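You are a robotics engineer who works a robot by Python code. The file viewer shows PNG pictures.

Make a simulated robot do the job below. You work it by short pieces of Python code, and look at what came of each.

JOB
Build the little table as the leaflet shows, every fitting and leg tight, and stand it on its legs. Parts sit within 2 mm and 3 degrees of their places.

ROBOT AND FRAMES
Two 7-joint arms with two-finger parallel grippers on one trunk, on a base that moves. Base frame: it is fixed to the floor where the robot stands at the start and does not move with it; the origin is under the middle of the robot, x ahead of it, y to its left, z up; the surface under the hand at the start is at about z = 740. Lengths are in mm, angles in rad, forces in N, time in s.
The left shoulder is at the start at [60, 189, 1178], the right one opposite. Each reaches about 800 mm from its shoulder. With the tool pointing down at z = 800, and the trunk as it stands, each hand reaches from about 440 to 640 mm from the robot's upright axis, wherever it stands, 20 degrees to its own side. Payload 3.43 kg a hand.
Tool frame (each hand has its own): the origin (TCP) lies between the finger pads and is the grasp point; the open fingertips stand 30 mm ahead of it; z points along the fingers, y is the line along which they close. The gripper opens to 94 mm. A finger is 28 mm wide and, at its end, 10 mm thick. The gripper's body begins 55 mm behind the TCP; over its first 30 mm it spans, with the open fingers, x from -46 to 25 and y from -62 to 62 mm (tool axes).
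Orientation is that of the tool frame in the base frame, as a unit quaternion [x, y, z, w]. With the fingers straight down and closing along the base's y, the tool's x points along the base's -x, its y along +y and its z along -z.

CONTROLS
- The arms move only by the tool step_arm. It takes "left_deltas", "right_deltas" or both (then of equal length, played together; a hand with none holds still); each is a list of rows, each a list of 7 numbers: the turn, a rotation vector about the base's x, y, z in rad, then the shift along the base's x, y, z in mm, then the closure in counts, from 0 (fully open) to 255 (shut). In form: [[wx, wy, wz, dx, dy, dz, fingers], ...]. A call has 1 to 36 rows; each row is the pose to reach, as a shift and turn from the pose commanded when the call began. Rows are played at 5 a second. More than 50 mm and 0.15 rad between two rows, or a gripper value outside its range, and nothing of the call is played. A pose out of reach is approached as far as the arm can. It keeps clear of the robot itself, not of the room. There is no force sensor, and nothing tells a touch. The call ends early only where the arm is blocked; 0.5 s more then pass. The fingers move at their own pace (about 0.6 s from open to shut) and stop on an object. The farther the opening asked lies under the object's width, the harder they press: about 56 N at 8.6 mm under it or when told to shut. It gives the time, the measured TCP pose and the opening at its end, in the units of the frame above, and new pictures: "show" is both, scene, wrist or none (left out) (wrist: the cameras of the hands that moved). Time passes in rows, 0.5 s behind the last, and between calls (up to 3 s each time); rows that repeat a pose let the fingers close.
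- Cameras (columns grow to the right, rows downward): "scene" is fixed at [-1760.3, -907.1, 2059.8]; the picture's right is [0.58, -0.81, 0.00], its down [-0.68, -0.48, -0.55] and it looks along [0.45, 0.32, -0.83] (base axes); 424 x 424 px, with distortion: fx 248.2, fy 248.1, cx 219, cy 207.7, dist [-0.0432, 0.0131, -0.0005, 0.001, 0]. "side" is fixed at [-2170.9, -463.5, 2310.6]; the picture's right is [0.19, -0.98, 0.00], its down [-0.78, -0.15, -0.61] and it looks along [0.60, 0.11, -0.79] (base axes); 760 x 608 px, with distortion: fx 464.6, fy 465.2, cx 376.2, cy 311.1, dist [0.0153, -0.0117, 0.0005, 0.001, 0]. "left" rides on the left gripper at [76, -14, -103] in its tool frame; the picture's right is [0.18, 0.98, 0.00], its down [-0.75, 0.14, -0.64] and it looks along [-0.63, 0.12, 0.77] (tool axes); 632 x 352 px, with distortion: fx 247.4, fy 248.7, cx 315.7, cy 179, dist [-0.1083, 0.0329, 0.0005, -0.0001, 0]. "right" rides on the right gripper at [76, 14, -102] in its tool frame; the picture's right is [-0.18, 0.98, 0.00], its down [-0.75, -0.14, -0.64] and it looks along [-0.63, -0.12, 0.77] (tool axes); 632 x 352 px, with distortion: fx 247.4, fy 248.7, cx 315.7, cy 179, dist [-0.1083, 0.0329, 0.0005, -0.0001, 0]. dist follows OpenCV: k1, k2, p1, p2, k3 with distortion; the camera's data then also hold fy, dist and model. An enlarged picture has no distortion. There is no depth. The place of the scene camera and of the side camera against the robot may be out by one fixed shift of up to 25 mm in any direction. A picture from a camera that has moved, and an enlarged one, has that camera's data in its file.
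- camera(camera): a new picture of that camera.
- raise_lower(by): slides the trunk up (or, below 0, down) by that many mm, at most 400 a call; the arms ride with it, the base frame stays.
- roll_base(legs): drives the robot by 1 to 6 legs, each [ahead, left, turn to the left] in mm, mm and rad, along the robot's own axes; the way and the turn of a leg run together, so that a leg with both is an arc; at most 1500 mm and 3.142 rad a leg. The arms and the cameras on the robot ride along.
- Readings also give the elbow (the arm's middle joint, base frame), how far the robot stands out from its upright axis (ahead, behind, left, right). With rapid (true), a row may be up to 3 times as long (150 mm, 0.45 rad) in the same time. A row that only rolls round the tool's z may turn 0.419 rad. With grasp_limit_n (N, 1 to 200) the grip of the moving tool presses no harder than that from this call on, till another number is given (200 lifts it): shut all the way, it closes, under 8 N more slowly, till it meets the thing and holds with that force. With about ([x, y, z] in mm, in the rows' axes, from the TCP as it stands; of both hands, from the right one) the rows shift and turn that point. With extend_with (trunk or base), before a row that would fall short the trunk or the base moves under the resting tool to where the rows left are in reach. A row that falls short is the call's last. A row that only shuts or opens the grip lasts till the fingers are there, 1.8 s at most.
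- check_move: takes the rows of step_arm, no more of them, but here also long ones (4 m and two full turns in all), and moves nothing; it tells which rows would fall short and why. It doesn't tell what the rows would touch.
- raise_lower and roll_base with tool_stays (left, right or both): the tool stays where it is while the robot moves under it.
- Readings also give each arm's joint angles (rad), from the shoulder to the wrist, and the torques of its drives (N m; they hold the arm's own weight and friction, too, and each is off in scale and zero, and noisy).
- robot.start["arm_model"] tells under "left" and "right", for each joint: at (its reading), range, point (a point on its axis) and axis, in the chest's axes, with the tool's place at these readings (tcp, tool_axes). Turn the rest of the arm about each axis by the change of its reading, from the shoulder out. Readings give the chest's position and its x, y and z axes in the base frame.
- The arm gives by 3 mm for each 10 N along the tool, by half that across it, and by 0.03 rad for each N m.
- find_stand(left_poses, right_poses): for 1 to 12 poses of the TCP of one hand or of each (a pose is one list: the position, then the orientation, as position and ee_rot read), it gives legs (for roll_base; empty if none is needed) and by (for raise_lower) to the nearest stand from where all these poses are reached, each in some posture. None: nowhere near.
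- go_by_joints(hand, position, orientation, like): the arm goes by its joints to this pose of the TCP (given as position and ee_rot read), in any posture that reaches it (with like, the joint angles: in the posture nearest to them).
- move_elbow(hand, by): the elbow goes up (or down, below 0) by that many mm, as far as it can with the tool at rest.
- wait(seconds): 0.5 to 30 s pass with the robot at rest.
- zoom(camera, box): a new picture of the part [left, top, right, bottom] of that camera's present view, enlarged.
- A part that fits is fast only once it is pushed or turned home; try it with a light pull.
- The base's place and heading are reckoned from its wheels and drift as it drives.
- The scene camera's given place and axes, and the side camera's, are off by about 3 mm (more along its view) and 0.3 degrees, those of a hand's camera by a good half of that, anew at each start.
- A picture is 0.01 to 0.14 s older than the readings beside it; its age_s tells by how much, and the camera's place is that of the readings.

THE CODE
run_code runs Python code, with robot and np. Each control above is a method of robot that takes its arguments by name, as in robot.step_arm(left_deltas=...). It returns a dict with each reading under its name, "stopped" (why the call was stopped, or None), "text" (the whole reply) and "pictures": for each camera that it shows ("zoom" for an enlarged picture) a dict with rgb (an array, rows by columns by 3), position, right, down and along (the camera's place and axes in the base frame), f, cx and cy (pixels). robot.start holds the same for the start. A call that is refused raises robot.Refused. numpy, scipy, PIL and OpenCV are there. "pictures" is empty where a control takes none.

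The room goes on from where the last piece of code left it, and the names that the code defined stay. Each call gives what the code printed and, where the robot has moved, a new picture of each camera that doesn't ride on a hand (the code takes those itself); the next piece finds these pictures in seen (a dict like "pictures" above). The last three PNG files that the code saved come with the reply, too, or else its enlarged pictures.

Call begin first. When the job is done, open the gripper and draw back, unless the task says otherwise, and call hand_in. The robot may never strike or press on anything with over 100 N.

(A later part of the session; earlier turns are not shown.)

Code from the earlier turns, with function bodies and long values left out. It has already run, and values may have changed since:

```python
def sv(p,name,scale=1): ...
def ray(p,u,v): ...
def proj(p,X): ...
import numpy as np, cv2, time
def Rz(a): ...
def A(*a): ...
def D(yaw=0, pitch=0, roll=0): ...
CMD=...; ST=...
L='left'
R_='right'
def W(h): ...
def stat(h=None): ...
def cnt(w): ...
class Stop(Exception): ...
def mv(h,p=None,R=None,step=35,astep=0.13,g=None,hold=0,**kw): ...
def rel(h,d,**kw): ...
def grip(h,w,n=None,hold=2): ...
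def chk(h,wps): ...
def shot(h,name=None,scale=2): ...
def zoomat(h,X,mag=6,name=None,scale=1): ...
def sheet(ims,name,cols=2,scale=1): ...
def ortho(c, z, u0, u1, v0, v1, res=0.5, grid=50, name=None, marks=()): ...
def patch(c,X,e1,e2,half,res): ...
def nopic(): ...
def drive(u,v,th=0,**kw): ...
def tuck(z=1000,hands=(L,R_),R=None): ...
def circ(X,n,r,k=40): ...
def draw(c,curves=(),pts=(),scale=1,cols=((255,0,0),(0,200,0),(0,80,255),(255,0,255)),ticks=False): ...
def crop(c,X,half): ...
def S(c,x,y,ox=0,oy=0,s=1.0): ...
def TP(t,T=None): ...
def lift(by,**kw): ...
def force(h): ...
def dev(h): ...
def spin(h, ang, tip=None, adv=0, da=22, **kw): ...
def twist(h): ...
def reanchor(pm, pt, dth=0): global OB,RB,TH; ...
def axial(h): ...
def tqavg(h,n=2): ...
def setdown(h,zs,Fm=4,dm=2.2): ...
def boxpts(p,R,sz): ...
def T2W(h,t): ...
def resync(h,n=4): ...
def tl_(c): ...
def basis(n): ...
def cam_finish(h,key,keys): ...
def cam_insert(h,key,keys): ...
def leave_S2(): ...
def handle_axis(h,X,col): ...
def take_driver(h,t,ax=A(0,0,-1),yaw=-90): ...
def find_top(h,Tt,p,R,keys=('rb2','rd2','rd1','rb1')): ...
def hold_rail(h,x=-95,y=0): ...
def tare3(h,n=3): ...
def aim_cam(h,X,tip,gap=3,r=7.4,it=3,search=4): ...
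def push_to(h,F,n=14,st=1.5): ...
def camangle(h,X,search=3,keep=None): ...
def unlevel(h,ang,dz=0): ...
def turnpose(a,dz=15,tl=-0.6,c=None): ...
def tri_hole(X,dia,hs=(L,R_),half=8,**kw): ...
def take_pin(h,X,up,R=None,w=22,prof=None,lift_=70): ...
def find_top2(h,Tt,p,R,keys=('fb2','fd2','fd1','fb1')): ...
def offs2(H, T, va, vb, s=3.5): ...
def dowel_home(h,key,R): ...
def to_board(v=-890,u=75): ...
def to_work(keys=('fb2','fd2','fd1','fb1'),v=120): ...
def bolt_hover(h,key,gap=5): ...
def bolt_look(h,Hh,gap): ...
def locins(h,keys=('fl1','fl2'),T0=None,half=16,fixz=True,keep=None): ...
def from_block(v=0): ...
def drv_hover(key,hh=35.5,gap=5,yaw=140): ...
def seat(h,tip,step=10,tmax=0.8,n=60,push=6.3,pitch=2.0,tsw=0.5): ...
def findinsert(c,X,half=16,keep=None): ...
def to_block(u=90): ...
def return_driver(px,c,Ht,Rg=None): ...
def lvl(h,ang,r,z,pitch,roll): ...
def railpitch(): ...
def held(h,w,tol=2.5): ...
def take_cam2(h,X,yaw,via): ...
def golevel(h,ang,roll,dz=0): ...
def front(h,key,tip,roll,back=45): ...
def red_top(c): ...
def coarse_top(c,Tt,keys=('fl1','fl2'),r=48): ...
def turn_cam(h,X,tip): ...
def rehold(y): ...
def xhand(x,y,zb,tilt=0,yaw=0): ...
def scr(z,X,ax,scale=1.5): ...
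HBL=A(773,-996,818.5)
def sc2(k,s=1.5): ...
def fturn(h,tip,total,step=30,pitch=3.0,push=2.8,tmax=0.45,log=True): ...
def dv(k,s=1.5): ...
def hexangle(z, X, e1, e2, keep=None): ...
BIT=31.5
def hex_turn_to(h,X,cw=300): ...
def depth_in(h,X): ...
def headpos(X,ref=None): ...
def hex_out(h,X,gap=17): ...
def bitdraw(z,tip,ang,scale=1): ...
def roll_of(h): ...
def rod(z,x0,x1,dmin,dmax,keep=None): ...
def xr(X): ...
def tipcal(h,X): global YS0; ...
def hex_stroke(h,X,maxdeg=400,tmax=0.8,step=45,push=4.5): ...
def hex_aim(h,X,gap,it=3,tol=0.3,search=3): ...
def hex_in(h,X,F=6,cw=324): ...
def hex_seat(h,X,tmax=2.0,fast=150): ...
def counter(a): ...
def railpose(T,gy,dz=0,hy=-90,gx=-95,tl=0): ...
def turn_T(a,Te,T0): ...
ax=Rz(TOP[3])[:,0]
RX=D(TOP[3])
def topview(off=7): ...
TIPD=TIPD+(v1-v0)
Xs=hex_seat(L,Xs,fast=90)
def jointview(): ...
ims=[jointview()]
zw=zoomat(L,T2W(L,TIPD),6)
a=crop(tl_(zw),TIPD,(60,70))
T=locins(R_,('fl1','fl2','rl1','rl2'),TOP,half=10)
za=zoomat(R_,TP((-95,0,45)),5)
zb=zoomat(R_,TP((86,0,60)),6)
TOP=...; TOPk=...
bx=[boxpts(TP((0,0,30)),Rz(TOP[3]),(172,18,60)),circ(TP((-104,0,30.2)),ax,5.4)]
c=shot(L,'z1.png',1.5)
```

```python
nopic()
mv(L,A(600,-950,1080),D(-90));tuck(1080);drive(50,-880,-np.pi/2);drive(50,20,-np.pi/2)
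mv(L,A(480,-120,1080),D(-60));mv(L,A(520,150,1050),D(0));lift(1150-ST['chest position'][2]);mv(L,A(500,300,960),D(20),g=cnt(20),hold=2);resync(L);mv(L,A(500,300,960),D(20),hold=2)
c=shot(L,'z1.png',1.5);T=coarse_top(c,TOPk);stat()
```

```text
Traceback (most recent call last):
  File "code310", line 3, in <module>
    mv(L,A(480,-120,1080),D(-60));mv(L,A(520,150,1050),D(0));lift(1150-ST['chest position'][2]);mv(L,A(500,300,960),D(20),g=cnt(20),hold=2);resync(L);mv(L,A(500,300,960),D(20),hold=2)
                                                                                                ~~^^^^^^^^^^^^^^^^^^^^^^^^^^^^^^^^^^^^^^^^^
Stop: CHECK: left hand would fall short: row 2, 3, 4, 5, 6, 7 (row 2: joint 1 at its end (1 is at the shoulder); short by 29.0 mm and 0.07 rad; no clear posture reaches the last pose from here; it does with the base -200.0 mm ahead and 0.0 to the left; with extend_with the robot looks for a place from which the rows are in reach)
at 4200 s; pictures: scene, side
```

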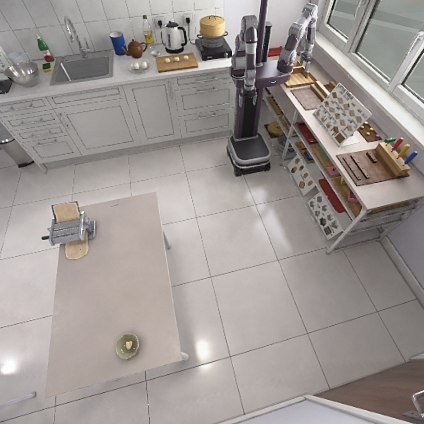

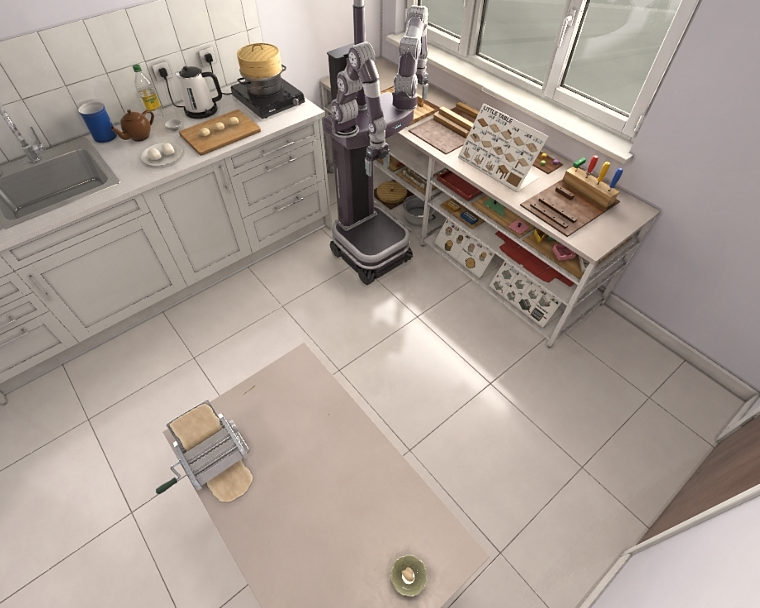

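```python
nopic()
stat();mv(L,A(500,130,960),D(35),g=cnt(20),hold=2);resync(L);mv(L,A(500,130,960),D(35),hold=2)
c=shot(L);T=coarse_top(c,TOPk,keys=('fl1','rl1'))
bx=[boxpts(TP((x,0,30),T),Rz(T[3]),(18,230,60)) for x in (-95,95)]
sv(dict(rgb=draw(c,bx,scale=2)),'z1.png');T=locins(L,('fl1','rl1','fl2'),T,half=12)
```

```text
left p [519.71 150.96 947.9 ] err [-0.29  0.96 -0.6 ] rerr [-0.28 -0.23 -0.34] w 93.8 q [ 2.19  0.4   0.41  1.88  0.01  0.45 -0.64]
right p [-142.94 -301.49  978.1 ] err [-0.23  2.69 -0.2 ] rerr [0. 0. 0.] w 94.0 q [ 0.    0.35  0.03  2.5   0.    0.26 -0.01]
base [46.87  6.41 -1.57] chest z 1151.9 t 4199.7
resync left [0.15 0.29 0.17] [-0.18 -0.23 -0.09]
coarse (np.float64(0.005382525938253909), array([543.19, 348.34, 770.9 ,   0.87]))
locins: only ['fl1']
at 4205 s; pictures: scene, side, z1.png
```

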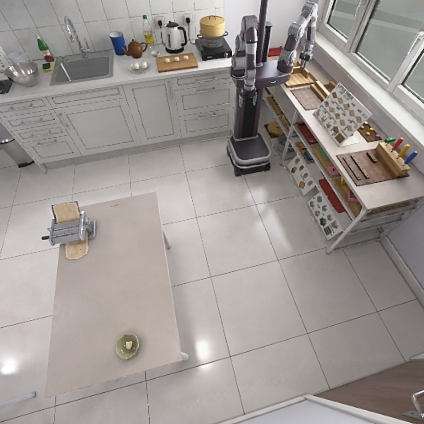

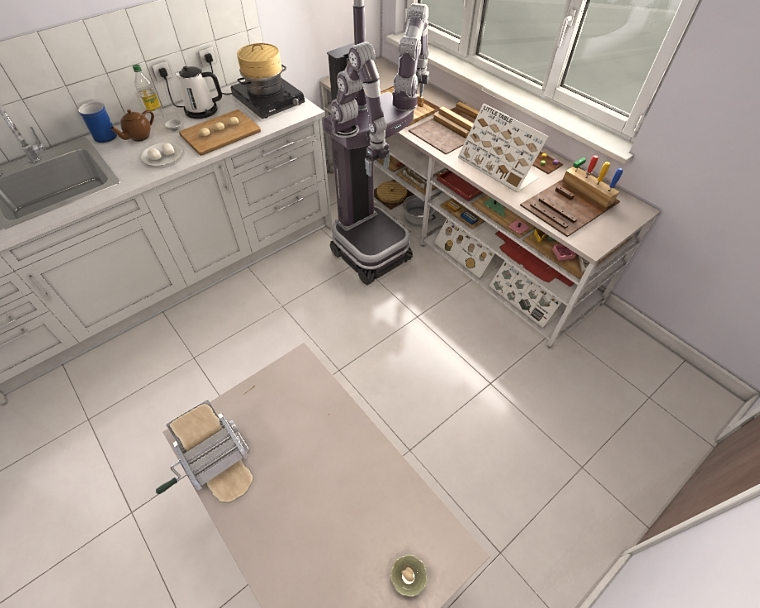

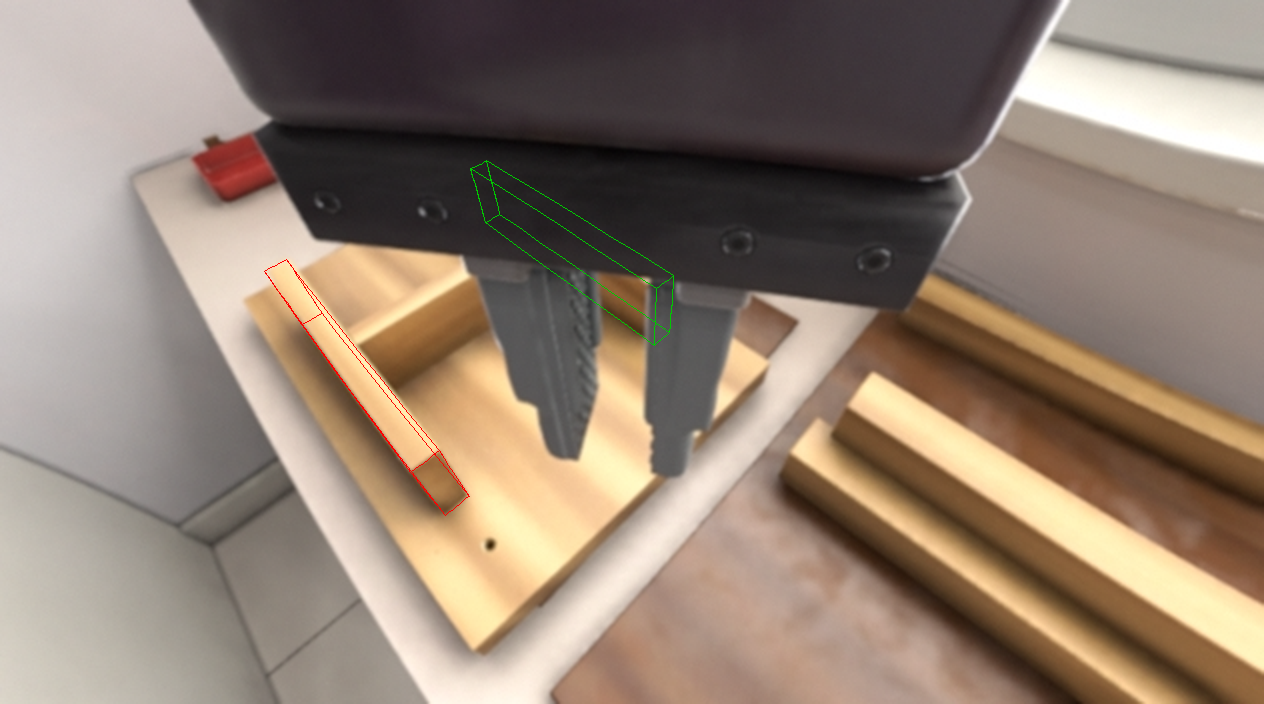

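```python
nopic()
T=A(543.19,348.34,770.9,0.87)
mv(L,A(500,130,960),D(60),g=cnt(94),hold=3);T2=locins(L,('fl1','rl1','fl2'),T,half=12);T=T if T2 is None else T2
reanchor(T,TOPk,T[3]-TOPk[3]);TOP=TOPk.copy()
mv(L,A(440,0,960),D(0),hold=2);c=shot(L);o=ortho(c,740,340,520,-220,220,0.5,grid=50)
sv(dict(rgb=o),'z1.png',1.5);stat()
```

```text
locins: only ['fl1']
reanchor [ 7. 16.] 1.2 base [46.82 32.87 -1.59]
left p [439.8    1.45 960.8 ] err [-0.2   1.45  0.8 ] rerr [0.36 0.02 0.1 ] w 93.8 q [ 1.74  0.03  0.55  2.35 -0.02  0.2  -0.12]
right p [-148.48 -273.16  977.3 ] err [ 0.73  0.54 -1.  ] rerr [0. 0. 0.] w 94.0 q [ 0.    0.35  0.03  2.5   0.    0.26 -0.  ]
base [46.82 32.87 -1.59] chest z 1151.9 t 4208.3
at 4208 s; pictures: scene, side, z1.png
```

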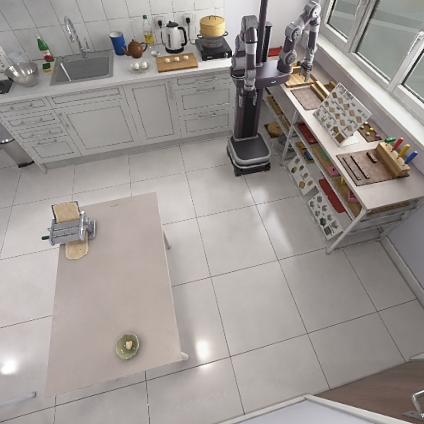

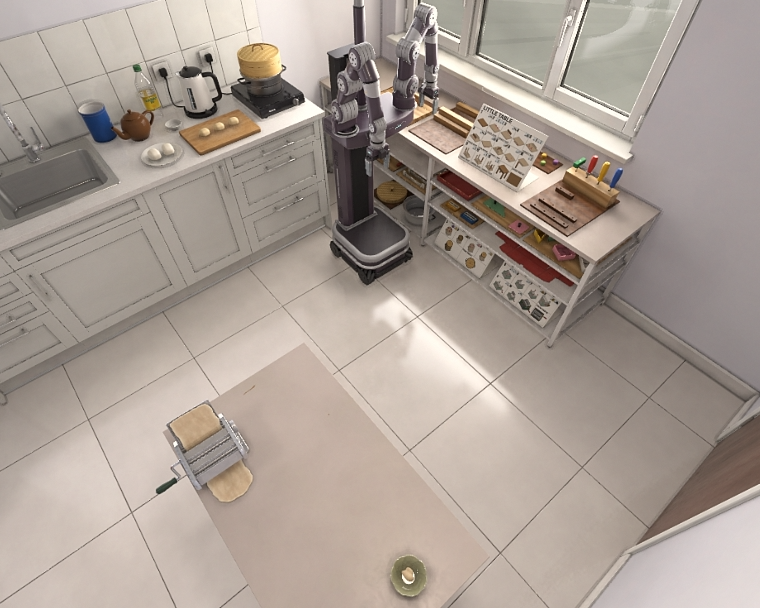

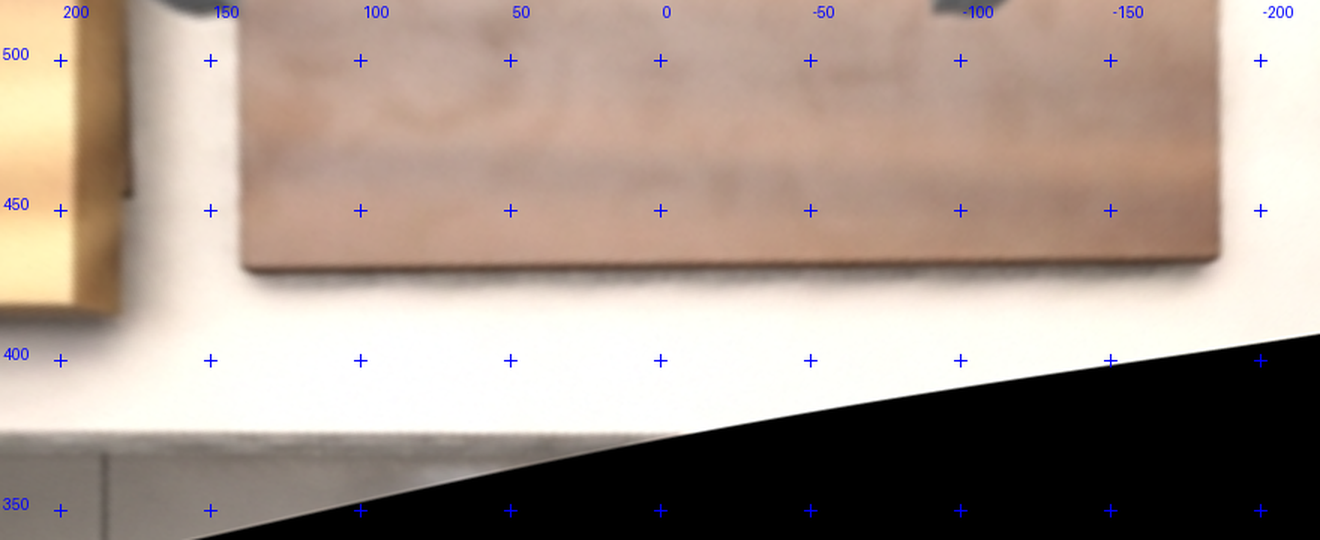

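```python
nopic()
print({k:v for k,v in ST.items() if 'stand' in k or 'out' in k})
drive(122,45,-np.pi/2);stat()
mv(L,A(760,0,950),D(0),hold=2);resync(L);mv(L,A(760,0,950),D(0),hold=2);c=shot(L)
o=ortho(c,785,720,920,-200,180,0.3,grid=20);sv(dict(rgb=o),'z1.png');sv(c,'z2.png',1.5)
```

```text
{'stands out': [354.0, 250.0, 443.0, 262.0], "right joints allow a turn about the tool's z of": [2.967, -2.967], "left joints allow a turn about the tool's z of": [2.967, -3.142], 'left hand out of reach, approached as far as the arm can': "row 3 (row 3: the arm can't take that pose from this posture; short by 15.0 mm and 0.087 rad)"}
left p [514.41  19.35 960.4 ] err [0. 0. 0.] rerr [0. 0. 0.] w 93.8 q [ 1.74  0.04  0.55  2.35 -0.02  0.2  -0.13]
right p [ -69.59 -264.92  978.7 ] err [0. 0. 0.] rerr [0. 0. 0.] w 94.0 q [ 0.    0.35  0.03  2.5   0.    0.26 -0.  ]
base [114.32  44.62  -1.57] chest z 1153.1 t 4210.8
resync left [ 1.16 -0.76 -1.2 ] [ 0.1   0.38 -0.16]
at 4216 s; pictures: scene, side, z1.png, z2.png
```

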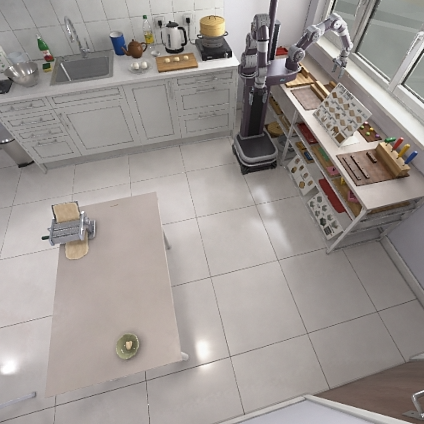

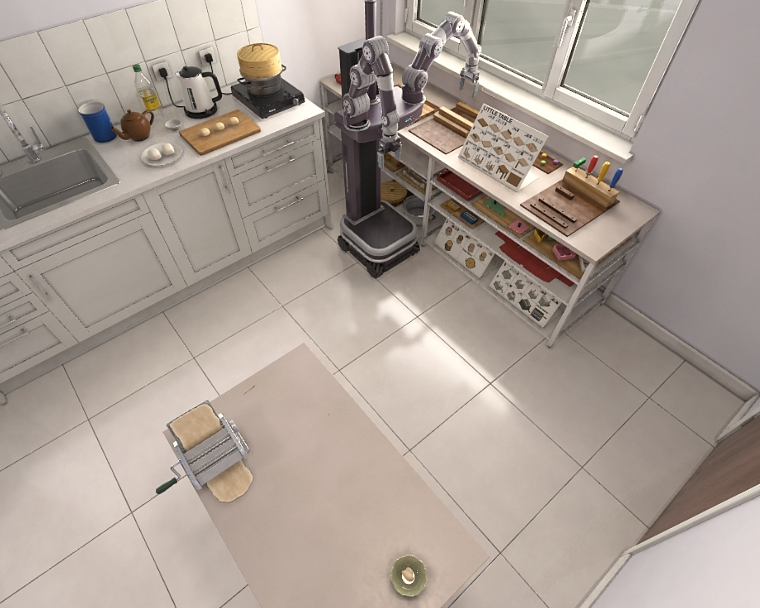

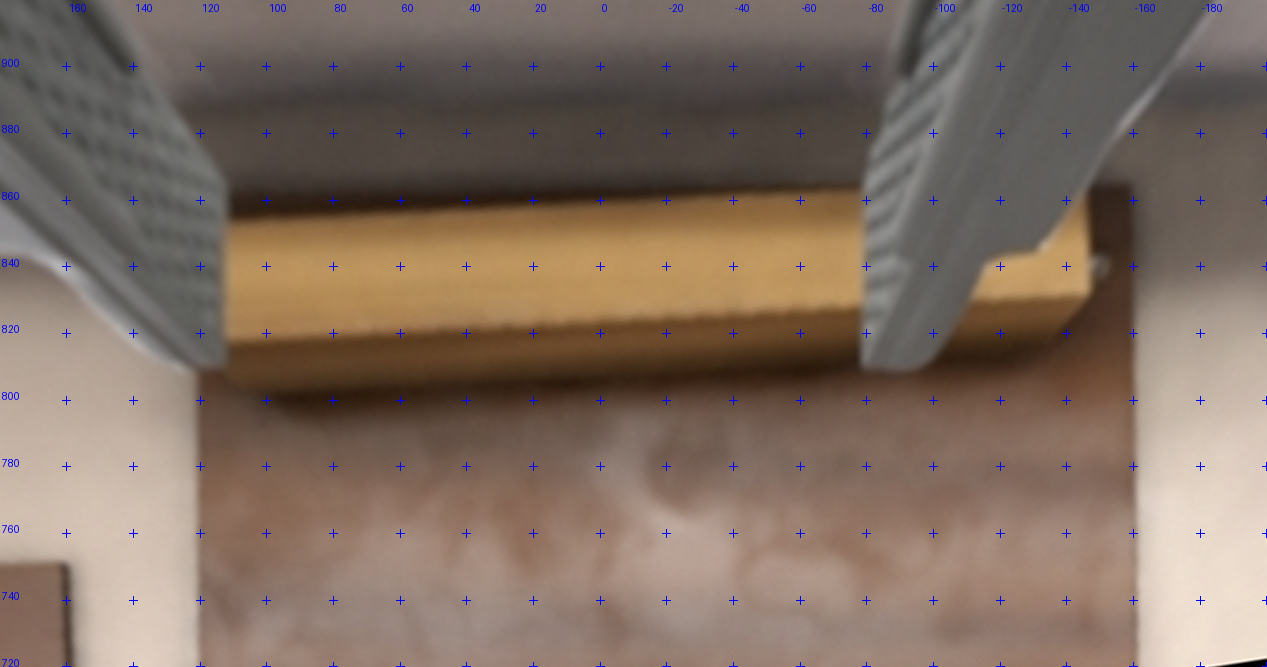

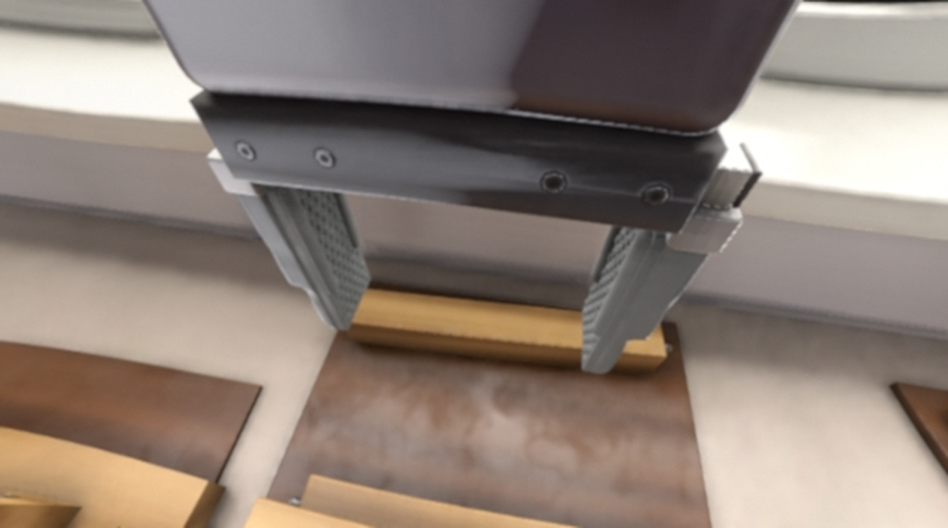

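```python
nopic()
mv(L,A(760,0,870),D(0),hold=2);c2=shot(L)
print(chk(L,[(A(835,-12,870),D(-86.9)),(A(842,-12,830),None),(A(842,-12,783),None)]))
sheet([c,c2],'z1.png',1,2)
```

```text
every row is in reach
at 4217 s; pictures: scene, side, z1.png
```

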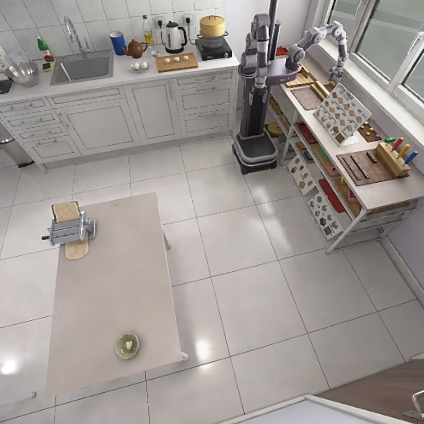

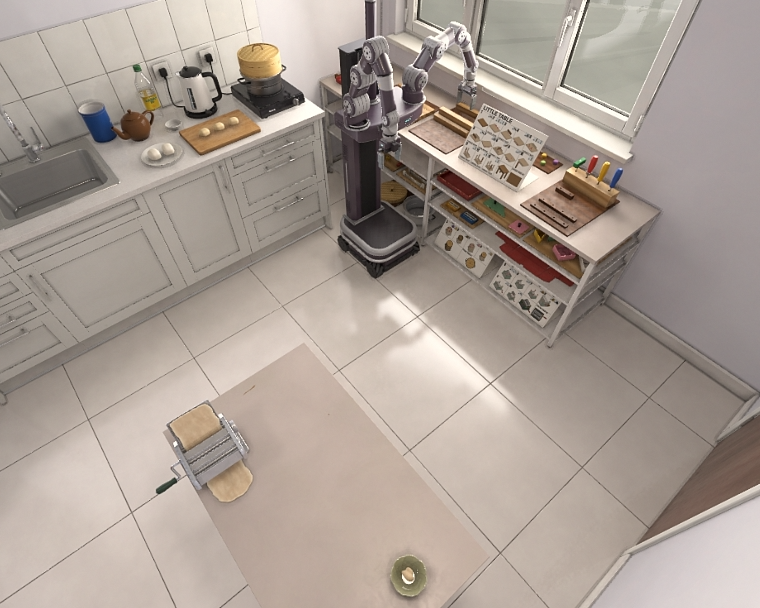

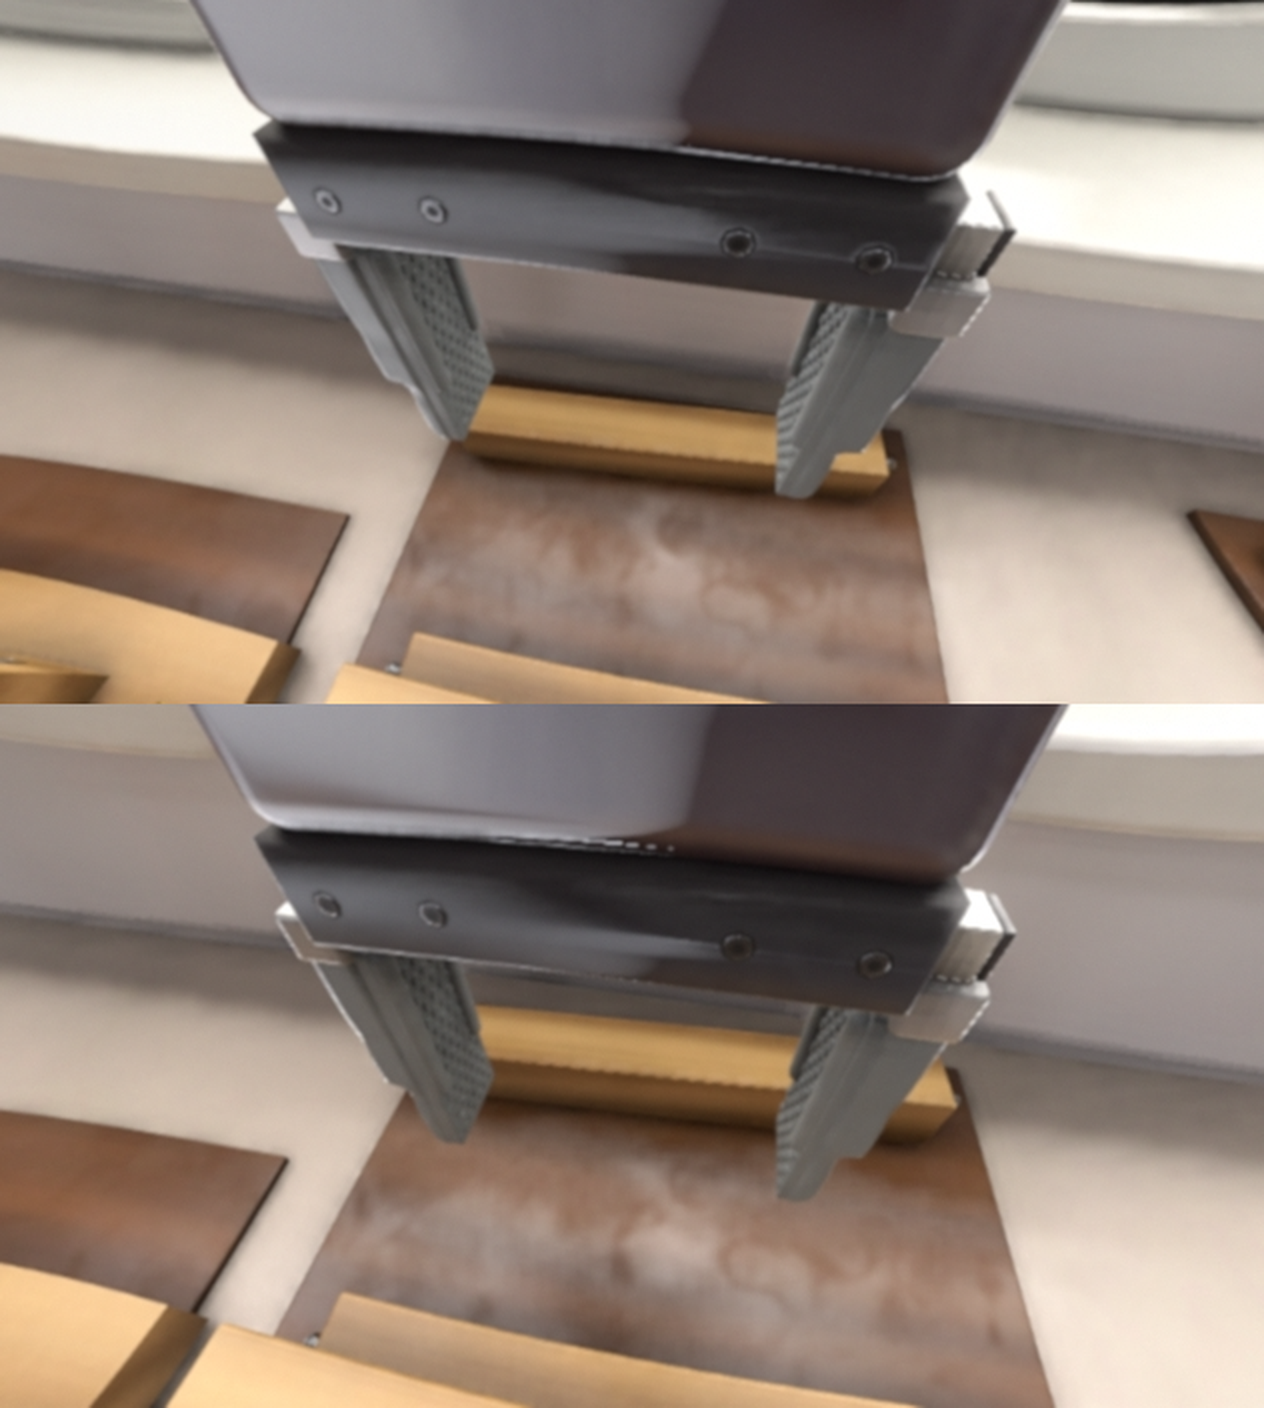

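```python
nopic()
def line_uz(a,b):
    (o1,r1),(o2,r2)=ray(*a),ray(*b);M=np.array([[r1[0],-r2[0]],[r1[2],-r2[2]]]);s=np.linalg.solve(M,(o2-o1)[[0,2]]);return o1+r1*s[0]
print('top',line_uz(S(c,1150,256,0,0,2),S(c2,1150,754,0,704,2)))
print('bottom',line_uz(S(c,1150,309,0,0,2),S(c2,1150,834,0,704,2)),line_uz(S(c,150,192,0,0,2),S(c2,150,751,0,704,2)))
```

```text
top [ 884.02 -220.38  922.88]
bottom [ 871.8  -230.1   902.72] [873.5  314.8  903.72]
at 4217 s; pictures: none, as the robot has not moved
```

```python
nopic()
Rg=D(3.1,30)
mv(L,A(770,-12,880),Rg,g=cnt(70));mv(L,A(810,-12,845),step=15);mv(L,A(847,-12,828),step=8,hold=2);tare3(L)
c=shot(L)
for zz in (824,821,819,817.5,816,814.5,813,811.5):
    mv(L,A(847,-12,zz),step=3,hold=1);F=force(L);print(zz,F.round(1),dev(L))
    if -F[2]>7 or dev(L)[2]>3.5: break
rel(L,(-25,0,0),step=4,hold=1);print(force(L),dev(L));c2=shot(L)
sheet([c,c2],'z1.png',2,1.5)
```

```text
824 [ 2.1  0.6 -1. ] [-0.39  0.23  0.7 ]
821 [-1.   0.2  0.5] [-0.36  1.08  1.6 ]
819 [-0.7  0.3  0.5] [0.26 0.7  1.3 ]
817.5 [ 0.2 -0.2  0.3] [0.13 0.84 2.1 ]
816 [-0.4  0.6 -2.9] [0.2  0.91 3.5 ]
814.5 [ 1.1  1.  -5. ] [0.27 0.84 4.8 ]
[  7.28  -1.37 -14.1 ] [2.15 1.29 5.2 ]
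at 4229 s; pictures: scene, side, z1.png
```

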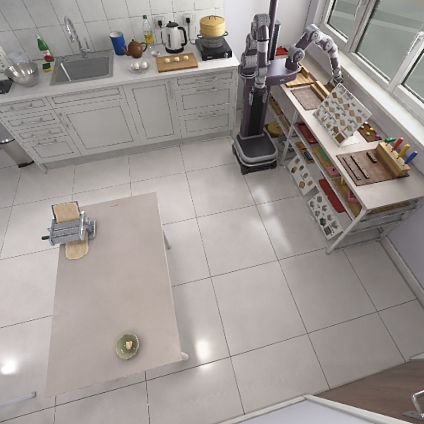

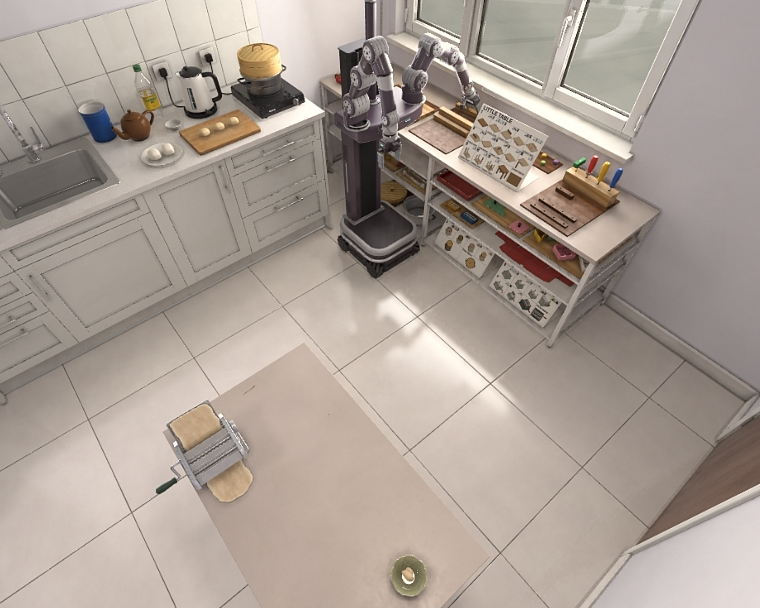

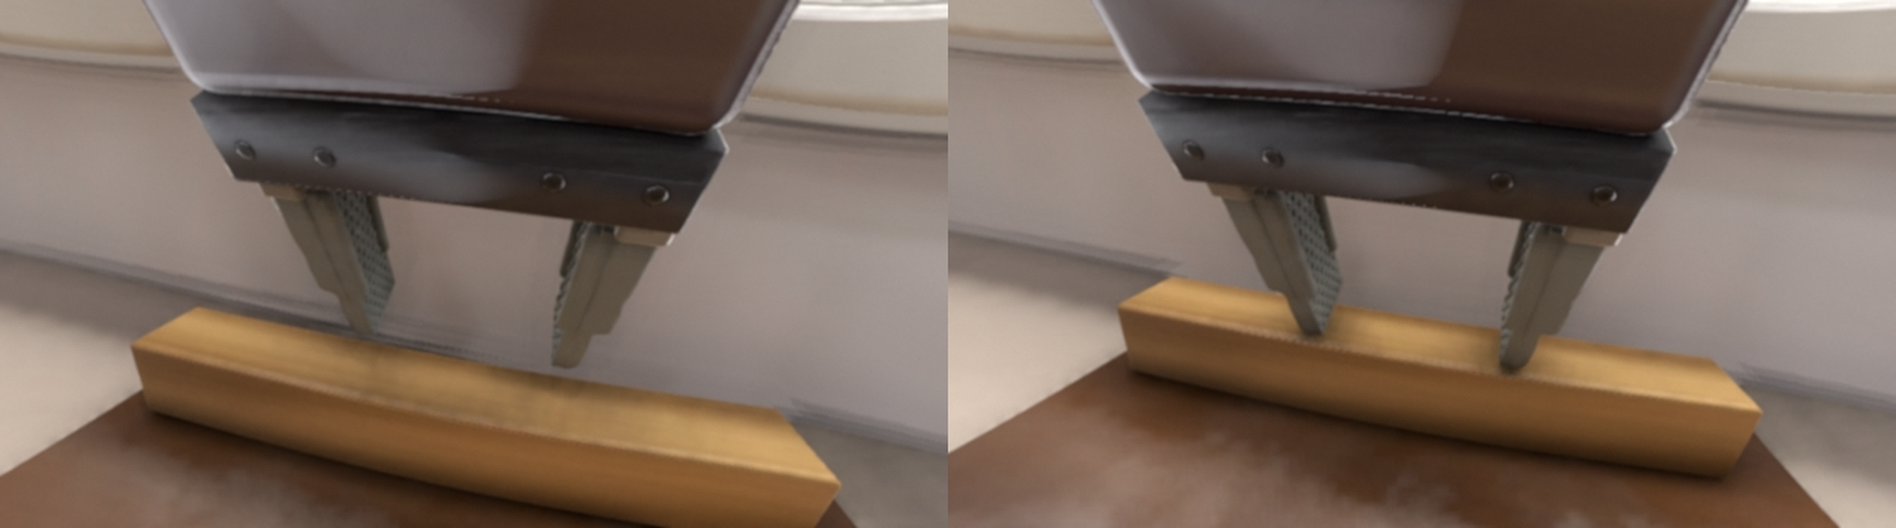

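```python
nopic()
rel(L,(0,0,16),step=5,hold=2);c=shot(L)
o=ortho(c,785,780,900,-170,150,0.25,grid=20);sv(dict(rgb=o),'z1.png')
```

```text
at 4230 s; pictures: scene, side, z1.png
```

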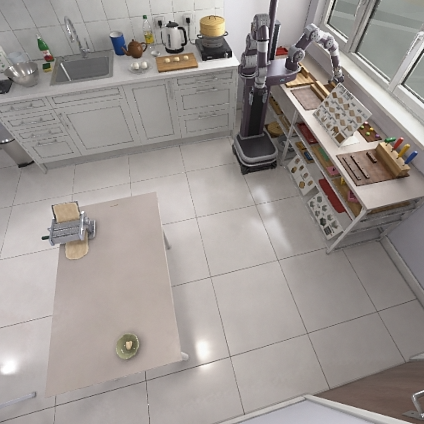

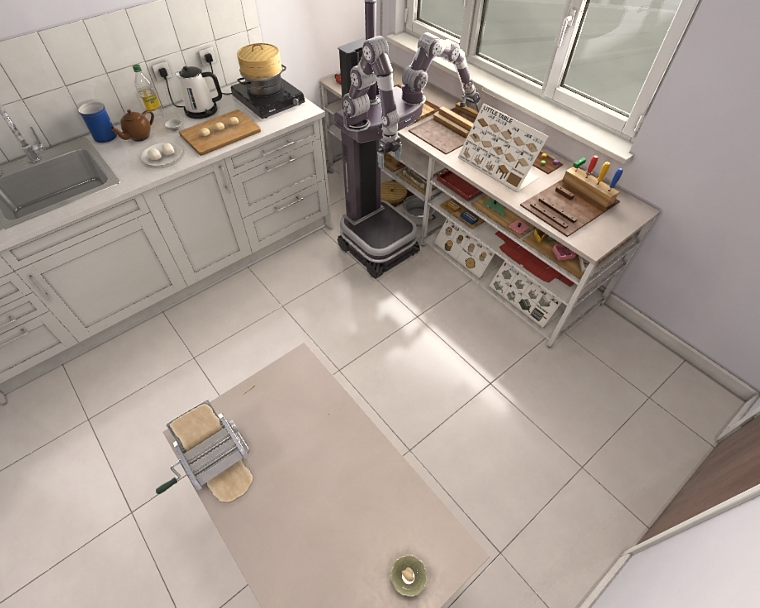

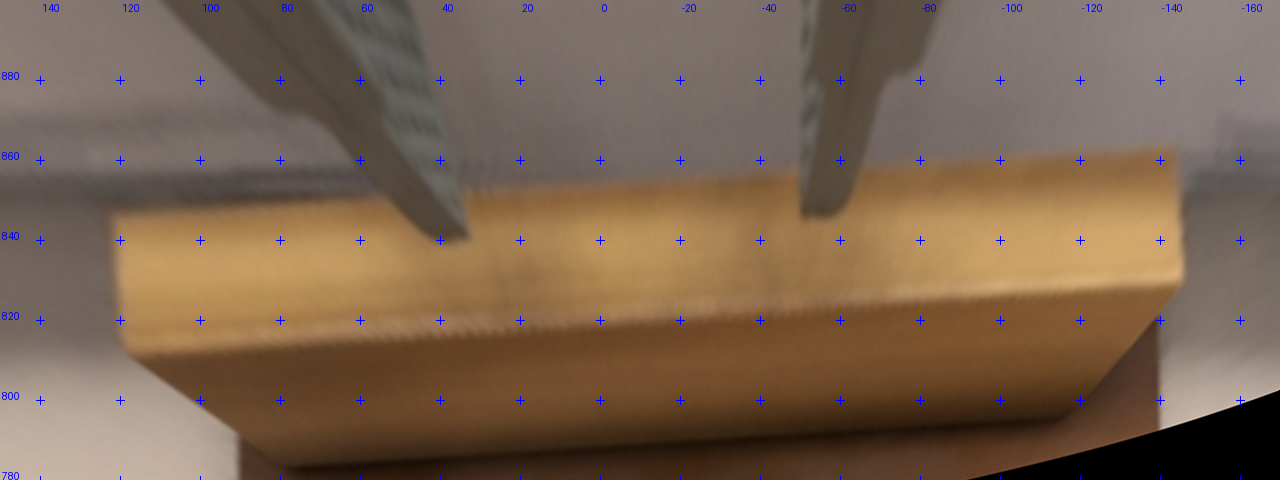

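```python
nopic()
Rg=D(3.5,35);mv(L,A(840,-12,827),Rg,step=8,hold=1);tare3(L)
mv(L,A(860,-12,826),step=5,hold=1);print(force(L).round(1),dev(L))
if np.linalg.norm(dev(L))>4: raise Stop('touch')
for zz in (818,812,808):
    mv(L,A(860,-12,zz),step=4,hold=1);print(zz,force(L).round(1),dev(L))
    if dev(L)[2]>4.5: break
c=shot(L)
mv(L,A(840,-12,CMD[L][0][2]),D(3.5,27),step=4,astep=.03,hold=1);print(force(L).round(1),dev(L));c2=shot(L)
sheet([c,c2],'z1.png',2,1.5)
```

```text
[-6.2  0.1  6. ] [-0.74 -0.08  1.2 ]
818 [-6.7 -0.4  6.3] [0.8  1.21 0.9 ]
812 [-1.2  0.   1.7] [0.69 0.29 2.1 ]
808 [-7.5 -0.1  6.6] [0.38 1.22 0.4 ]
[-4.3 -0.7  4.2] [-0.25  0.3   1.1 ]
at 4237 s; pictures: scene, side, z1.png
```

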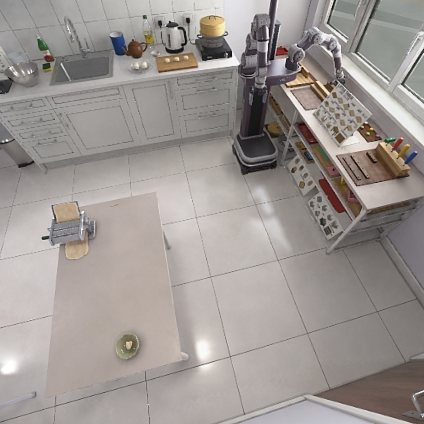

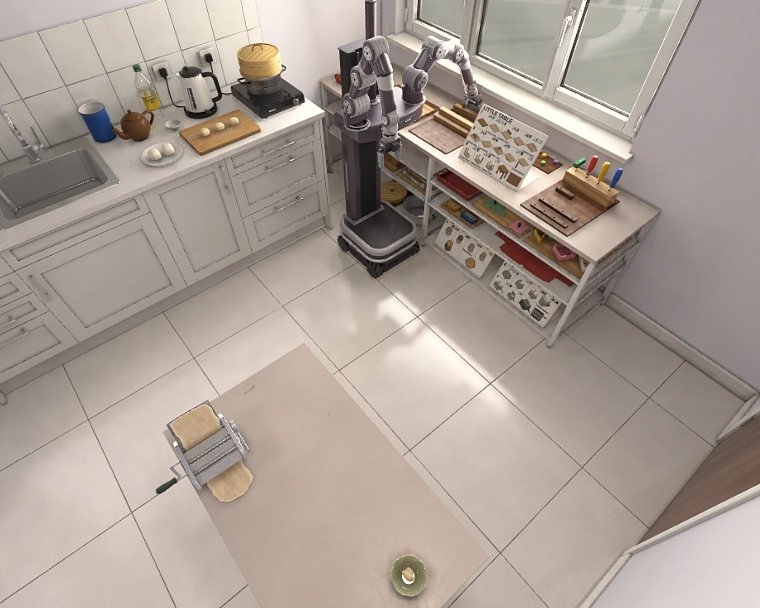

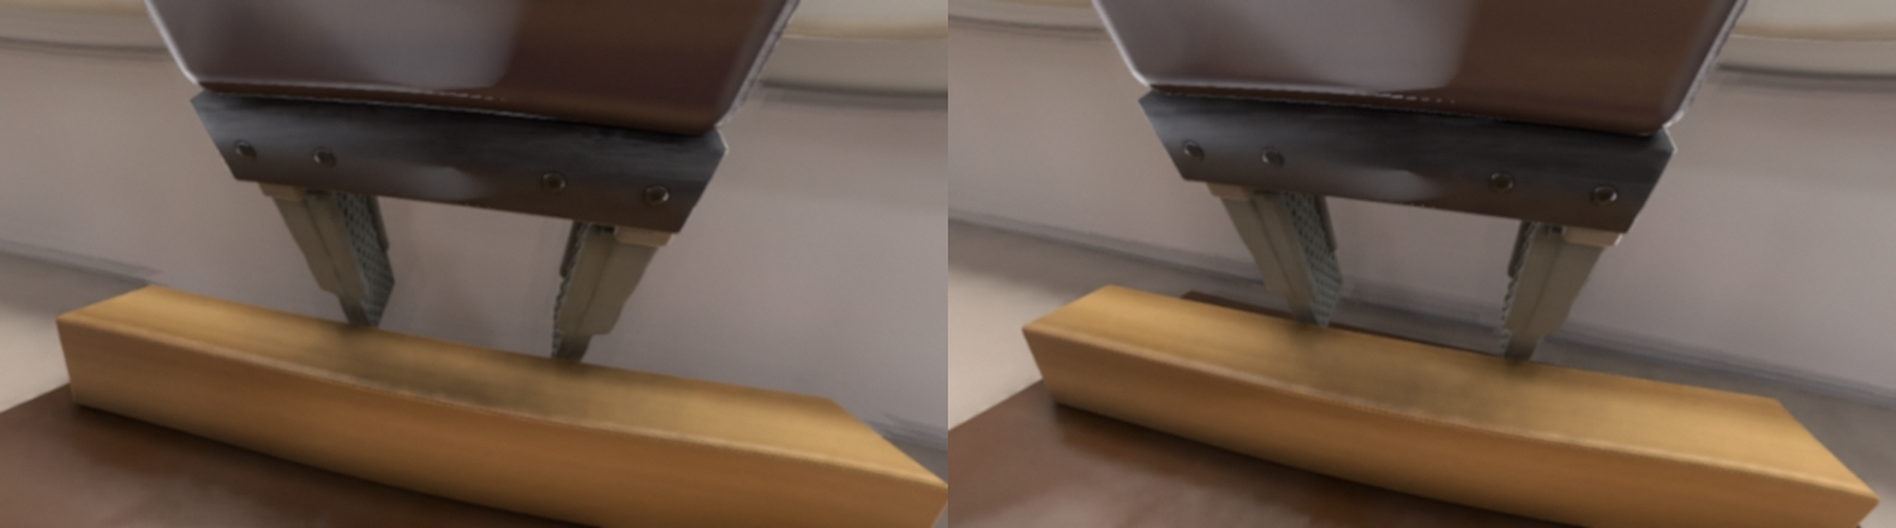

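```python
nopic()
mv(L,A(820,-12,806),D(3,19),step=4,astep=.03);mv(L,A(802,-12,804),D(2,12),step=4,astep=.03,hold=1);print(force(L).round(1),dev(L))
rel(L,(5,0,0));rel(L,(0,0,35),step=10);mv(L,A(745,-12,890),D(0),g=cnt(94),hold=2)
mv(L,A(790,-12,900),D(0),g=cnt(10),hold=3);c=shot(L)
o=ortho(c,785.5,700,830,-180,160,0.27,grid=20);sv(dict(rgb=o),'z1.png')
```

```text
[-6.7  0.9  6.6] [ 0.69 -0.81  0.8 ]
at 4245 s; pictures: scene, side, z1.png
```

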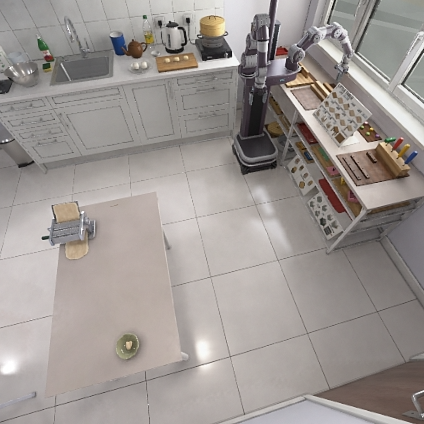

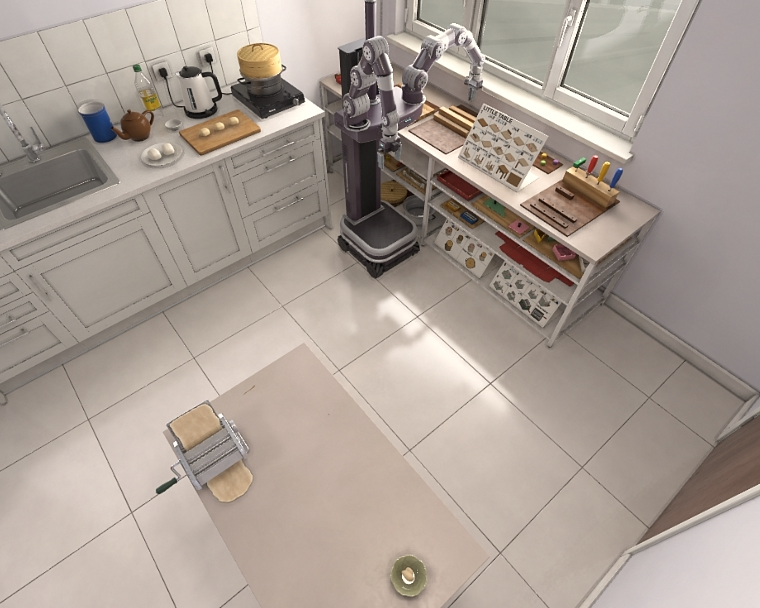

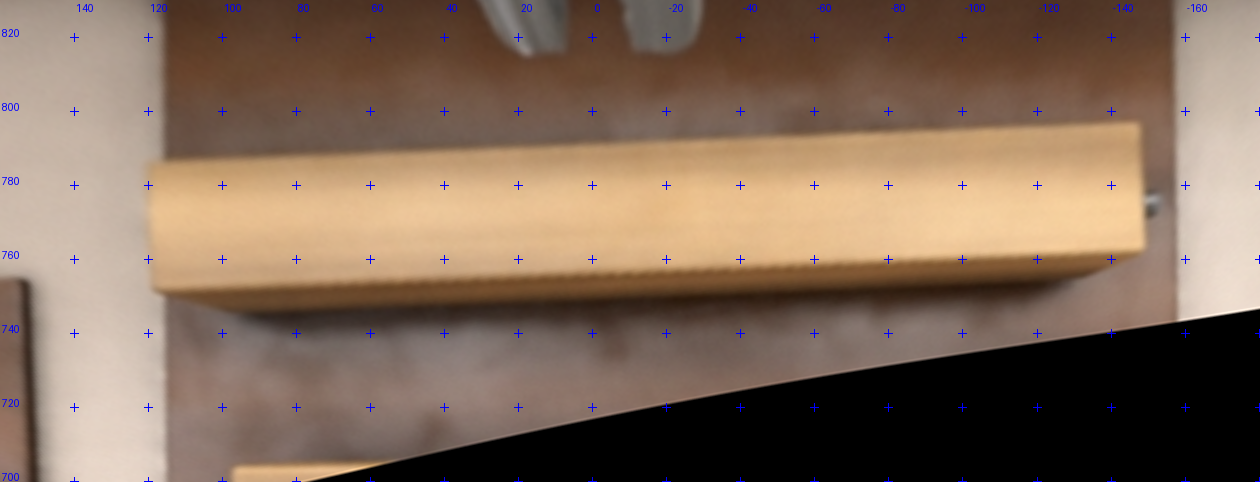

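```python
nopic()
def pick_leg(h,X,yaw,w=56,up=70):
    # X: middle of the leg's upper face
    Rg=D(yaw);p=A(X)+A(0,0,2.5)
    mv(h,p+A(0,0,60),Rg,g=cnt(w),hold=2);mv(h,p+A(0,0,34),step=12,hold=1);tare3(h,2)
    for dz in (26,14,0):
        mv(h,p+A(0,0,dz),step=6,hold=1);a=axial(h)
        if a[0]>9 or a[1]>4: print(a,dev(h));raise Stop('touch at %d'%dz)
    print('grip',grip(h,0,hold=6),dev(h),force(h).round(1))
    mv(h,p+A(0,0,8),step=3,hold=2);held(h,35.5,2.5);mv(h,p+A(0,0,up),step=12,hold=1);held(h,35.5,2.5)
def lay_leg(h,X,yaw,w=56):
    Rg=D(yaw);p=A(X)+A(0,0,2.5)
    mv(h,A(p[0],p[1],CMD[h][0][2]),Rg,step=20,astep=.08,hold=1);mv(h,p+A(0,0,7),step=12,hold=2)
    setdown(h,p[2]+np.arange(4,-6,-1.5));rel(h,(0,0,1));grip(h,w,hold=3);rel(h,(0,0,60),step=15)
mv(L,A(760,-14,880),D(-87.7),g=cnt(56))
pick_leg(L,A(774,-14.5,785.5),-87.7,up=90)
lay_leg(L,A(475,-15,785.5),-90)
mv(L,A(660,-20,960),D(0),g=cnt(10),hold=3);c=shot(L)
sheet([ortho(c,821.5,600,730,-200,160,0.3,grid=20),ortho(c,785.5,600,730,-200,160,0.3,grid=20)],'z1.png',1)
```

```text
grip 35.3 [-0.67  0.34  2.8 ] [ 0.8  0.3 -5.5]
down at 792.0 [ 1.   -0.62 -4.14] 2.699999999999932
Traceback (most recent call last):
  File "code320", line 18, in <module>
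    mv(L,A(660,-20,960),D(0),g=cnt(10),hold=3);c=shot(L)
    ~~^^^^^^^^^^^^^^^^^^^^^^^^^^^^^^^^^^^^^^^^
Stop: CHECK: left hand would fall short: row 7 (row 7: joint 4 at its end (1 is at the shoulder); short by 10.0 mm and 0.07 rad; another posture of the arm reaches the last pose; with extend_with the robot looks for a place from which the rows are in reach)
at 4267 s; pictures: scene, side
```

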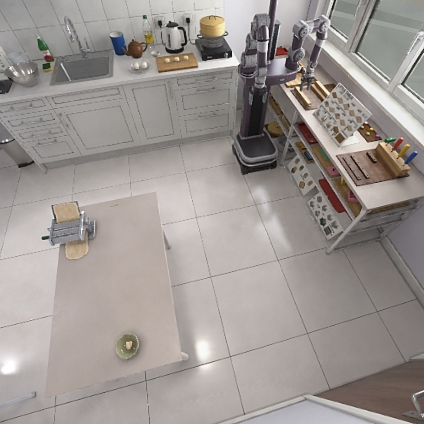

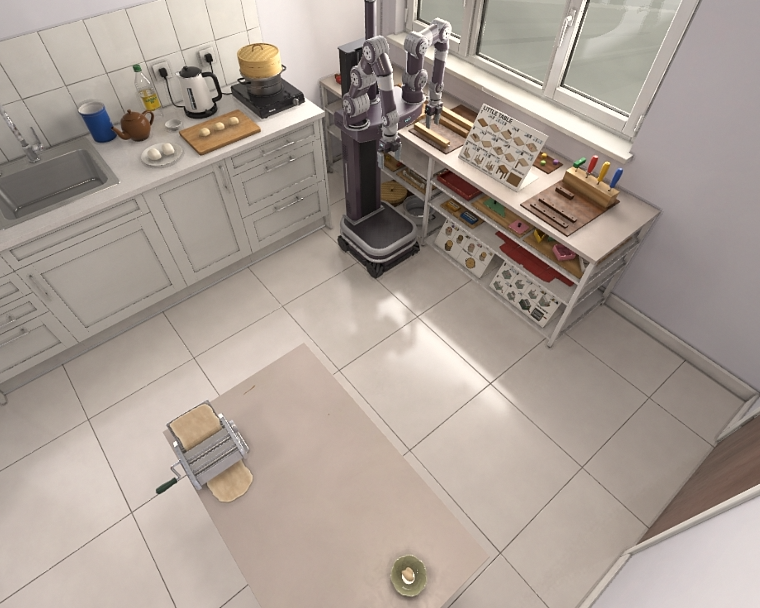

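```python
nopic()
mv(L,A(570,-20,875),D(-90));mv(L,A(670,-20,960),D(-45));mv(L,A(680,-20,960),D(0),g=cnt(10),hold=3);resync(L);mv(L,A(680,-20,960),D(0),hold=2);c=shot(L)
sheet([ortho(c,821.5,600,730,-200,160,0.3,grid=20),ortho(c,785.5,600,730,-200,160,0.3,grid=20)],'z1.png',1);stat()
```

```text
resync left [-0.03  0.1   1.25] [-0.15 -0.55  0.1 ]
left p [680.2  -19.48 959.6 ] err [ 0.2   0.52 -0.4 ] rerr [-0.08  0.21  0.1 ] w 10.1 q [ 1.56  0.65 -0.04  2.05  0.    0.49  0.01]
right p [ -70.07 -264.55  978.9 ] err [-0.48  0.37  0.2 ] rerr [0. 0. 0.] w 94.0 q [ 0.    0.35  0.02  2.51  0.    0.26 -0.  ]
base [114.32  44.62  -1.57] chest z 1151.9 t 4275.9
at 4276 s; pictures: scene, side, z1.png
```

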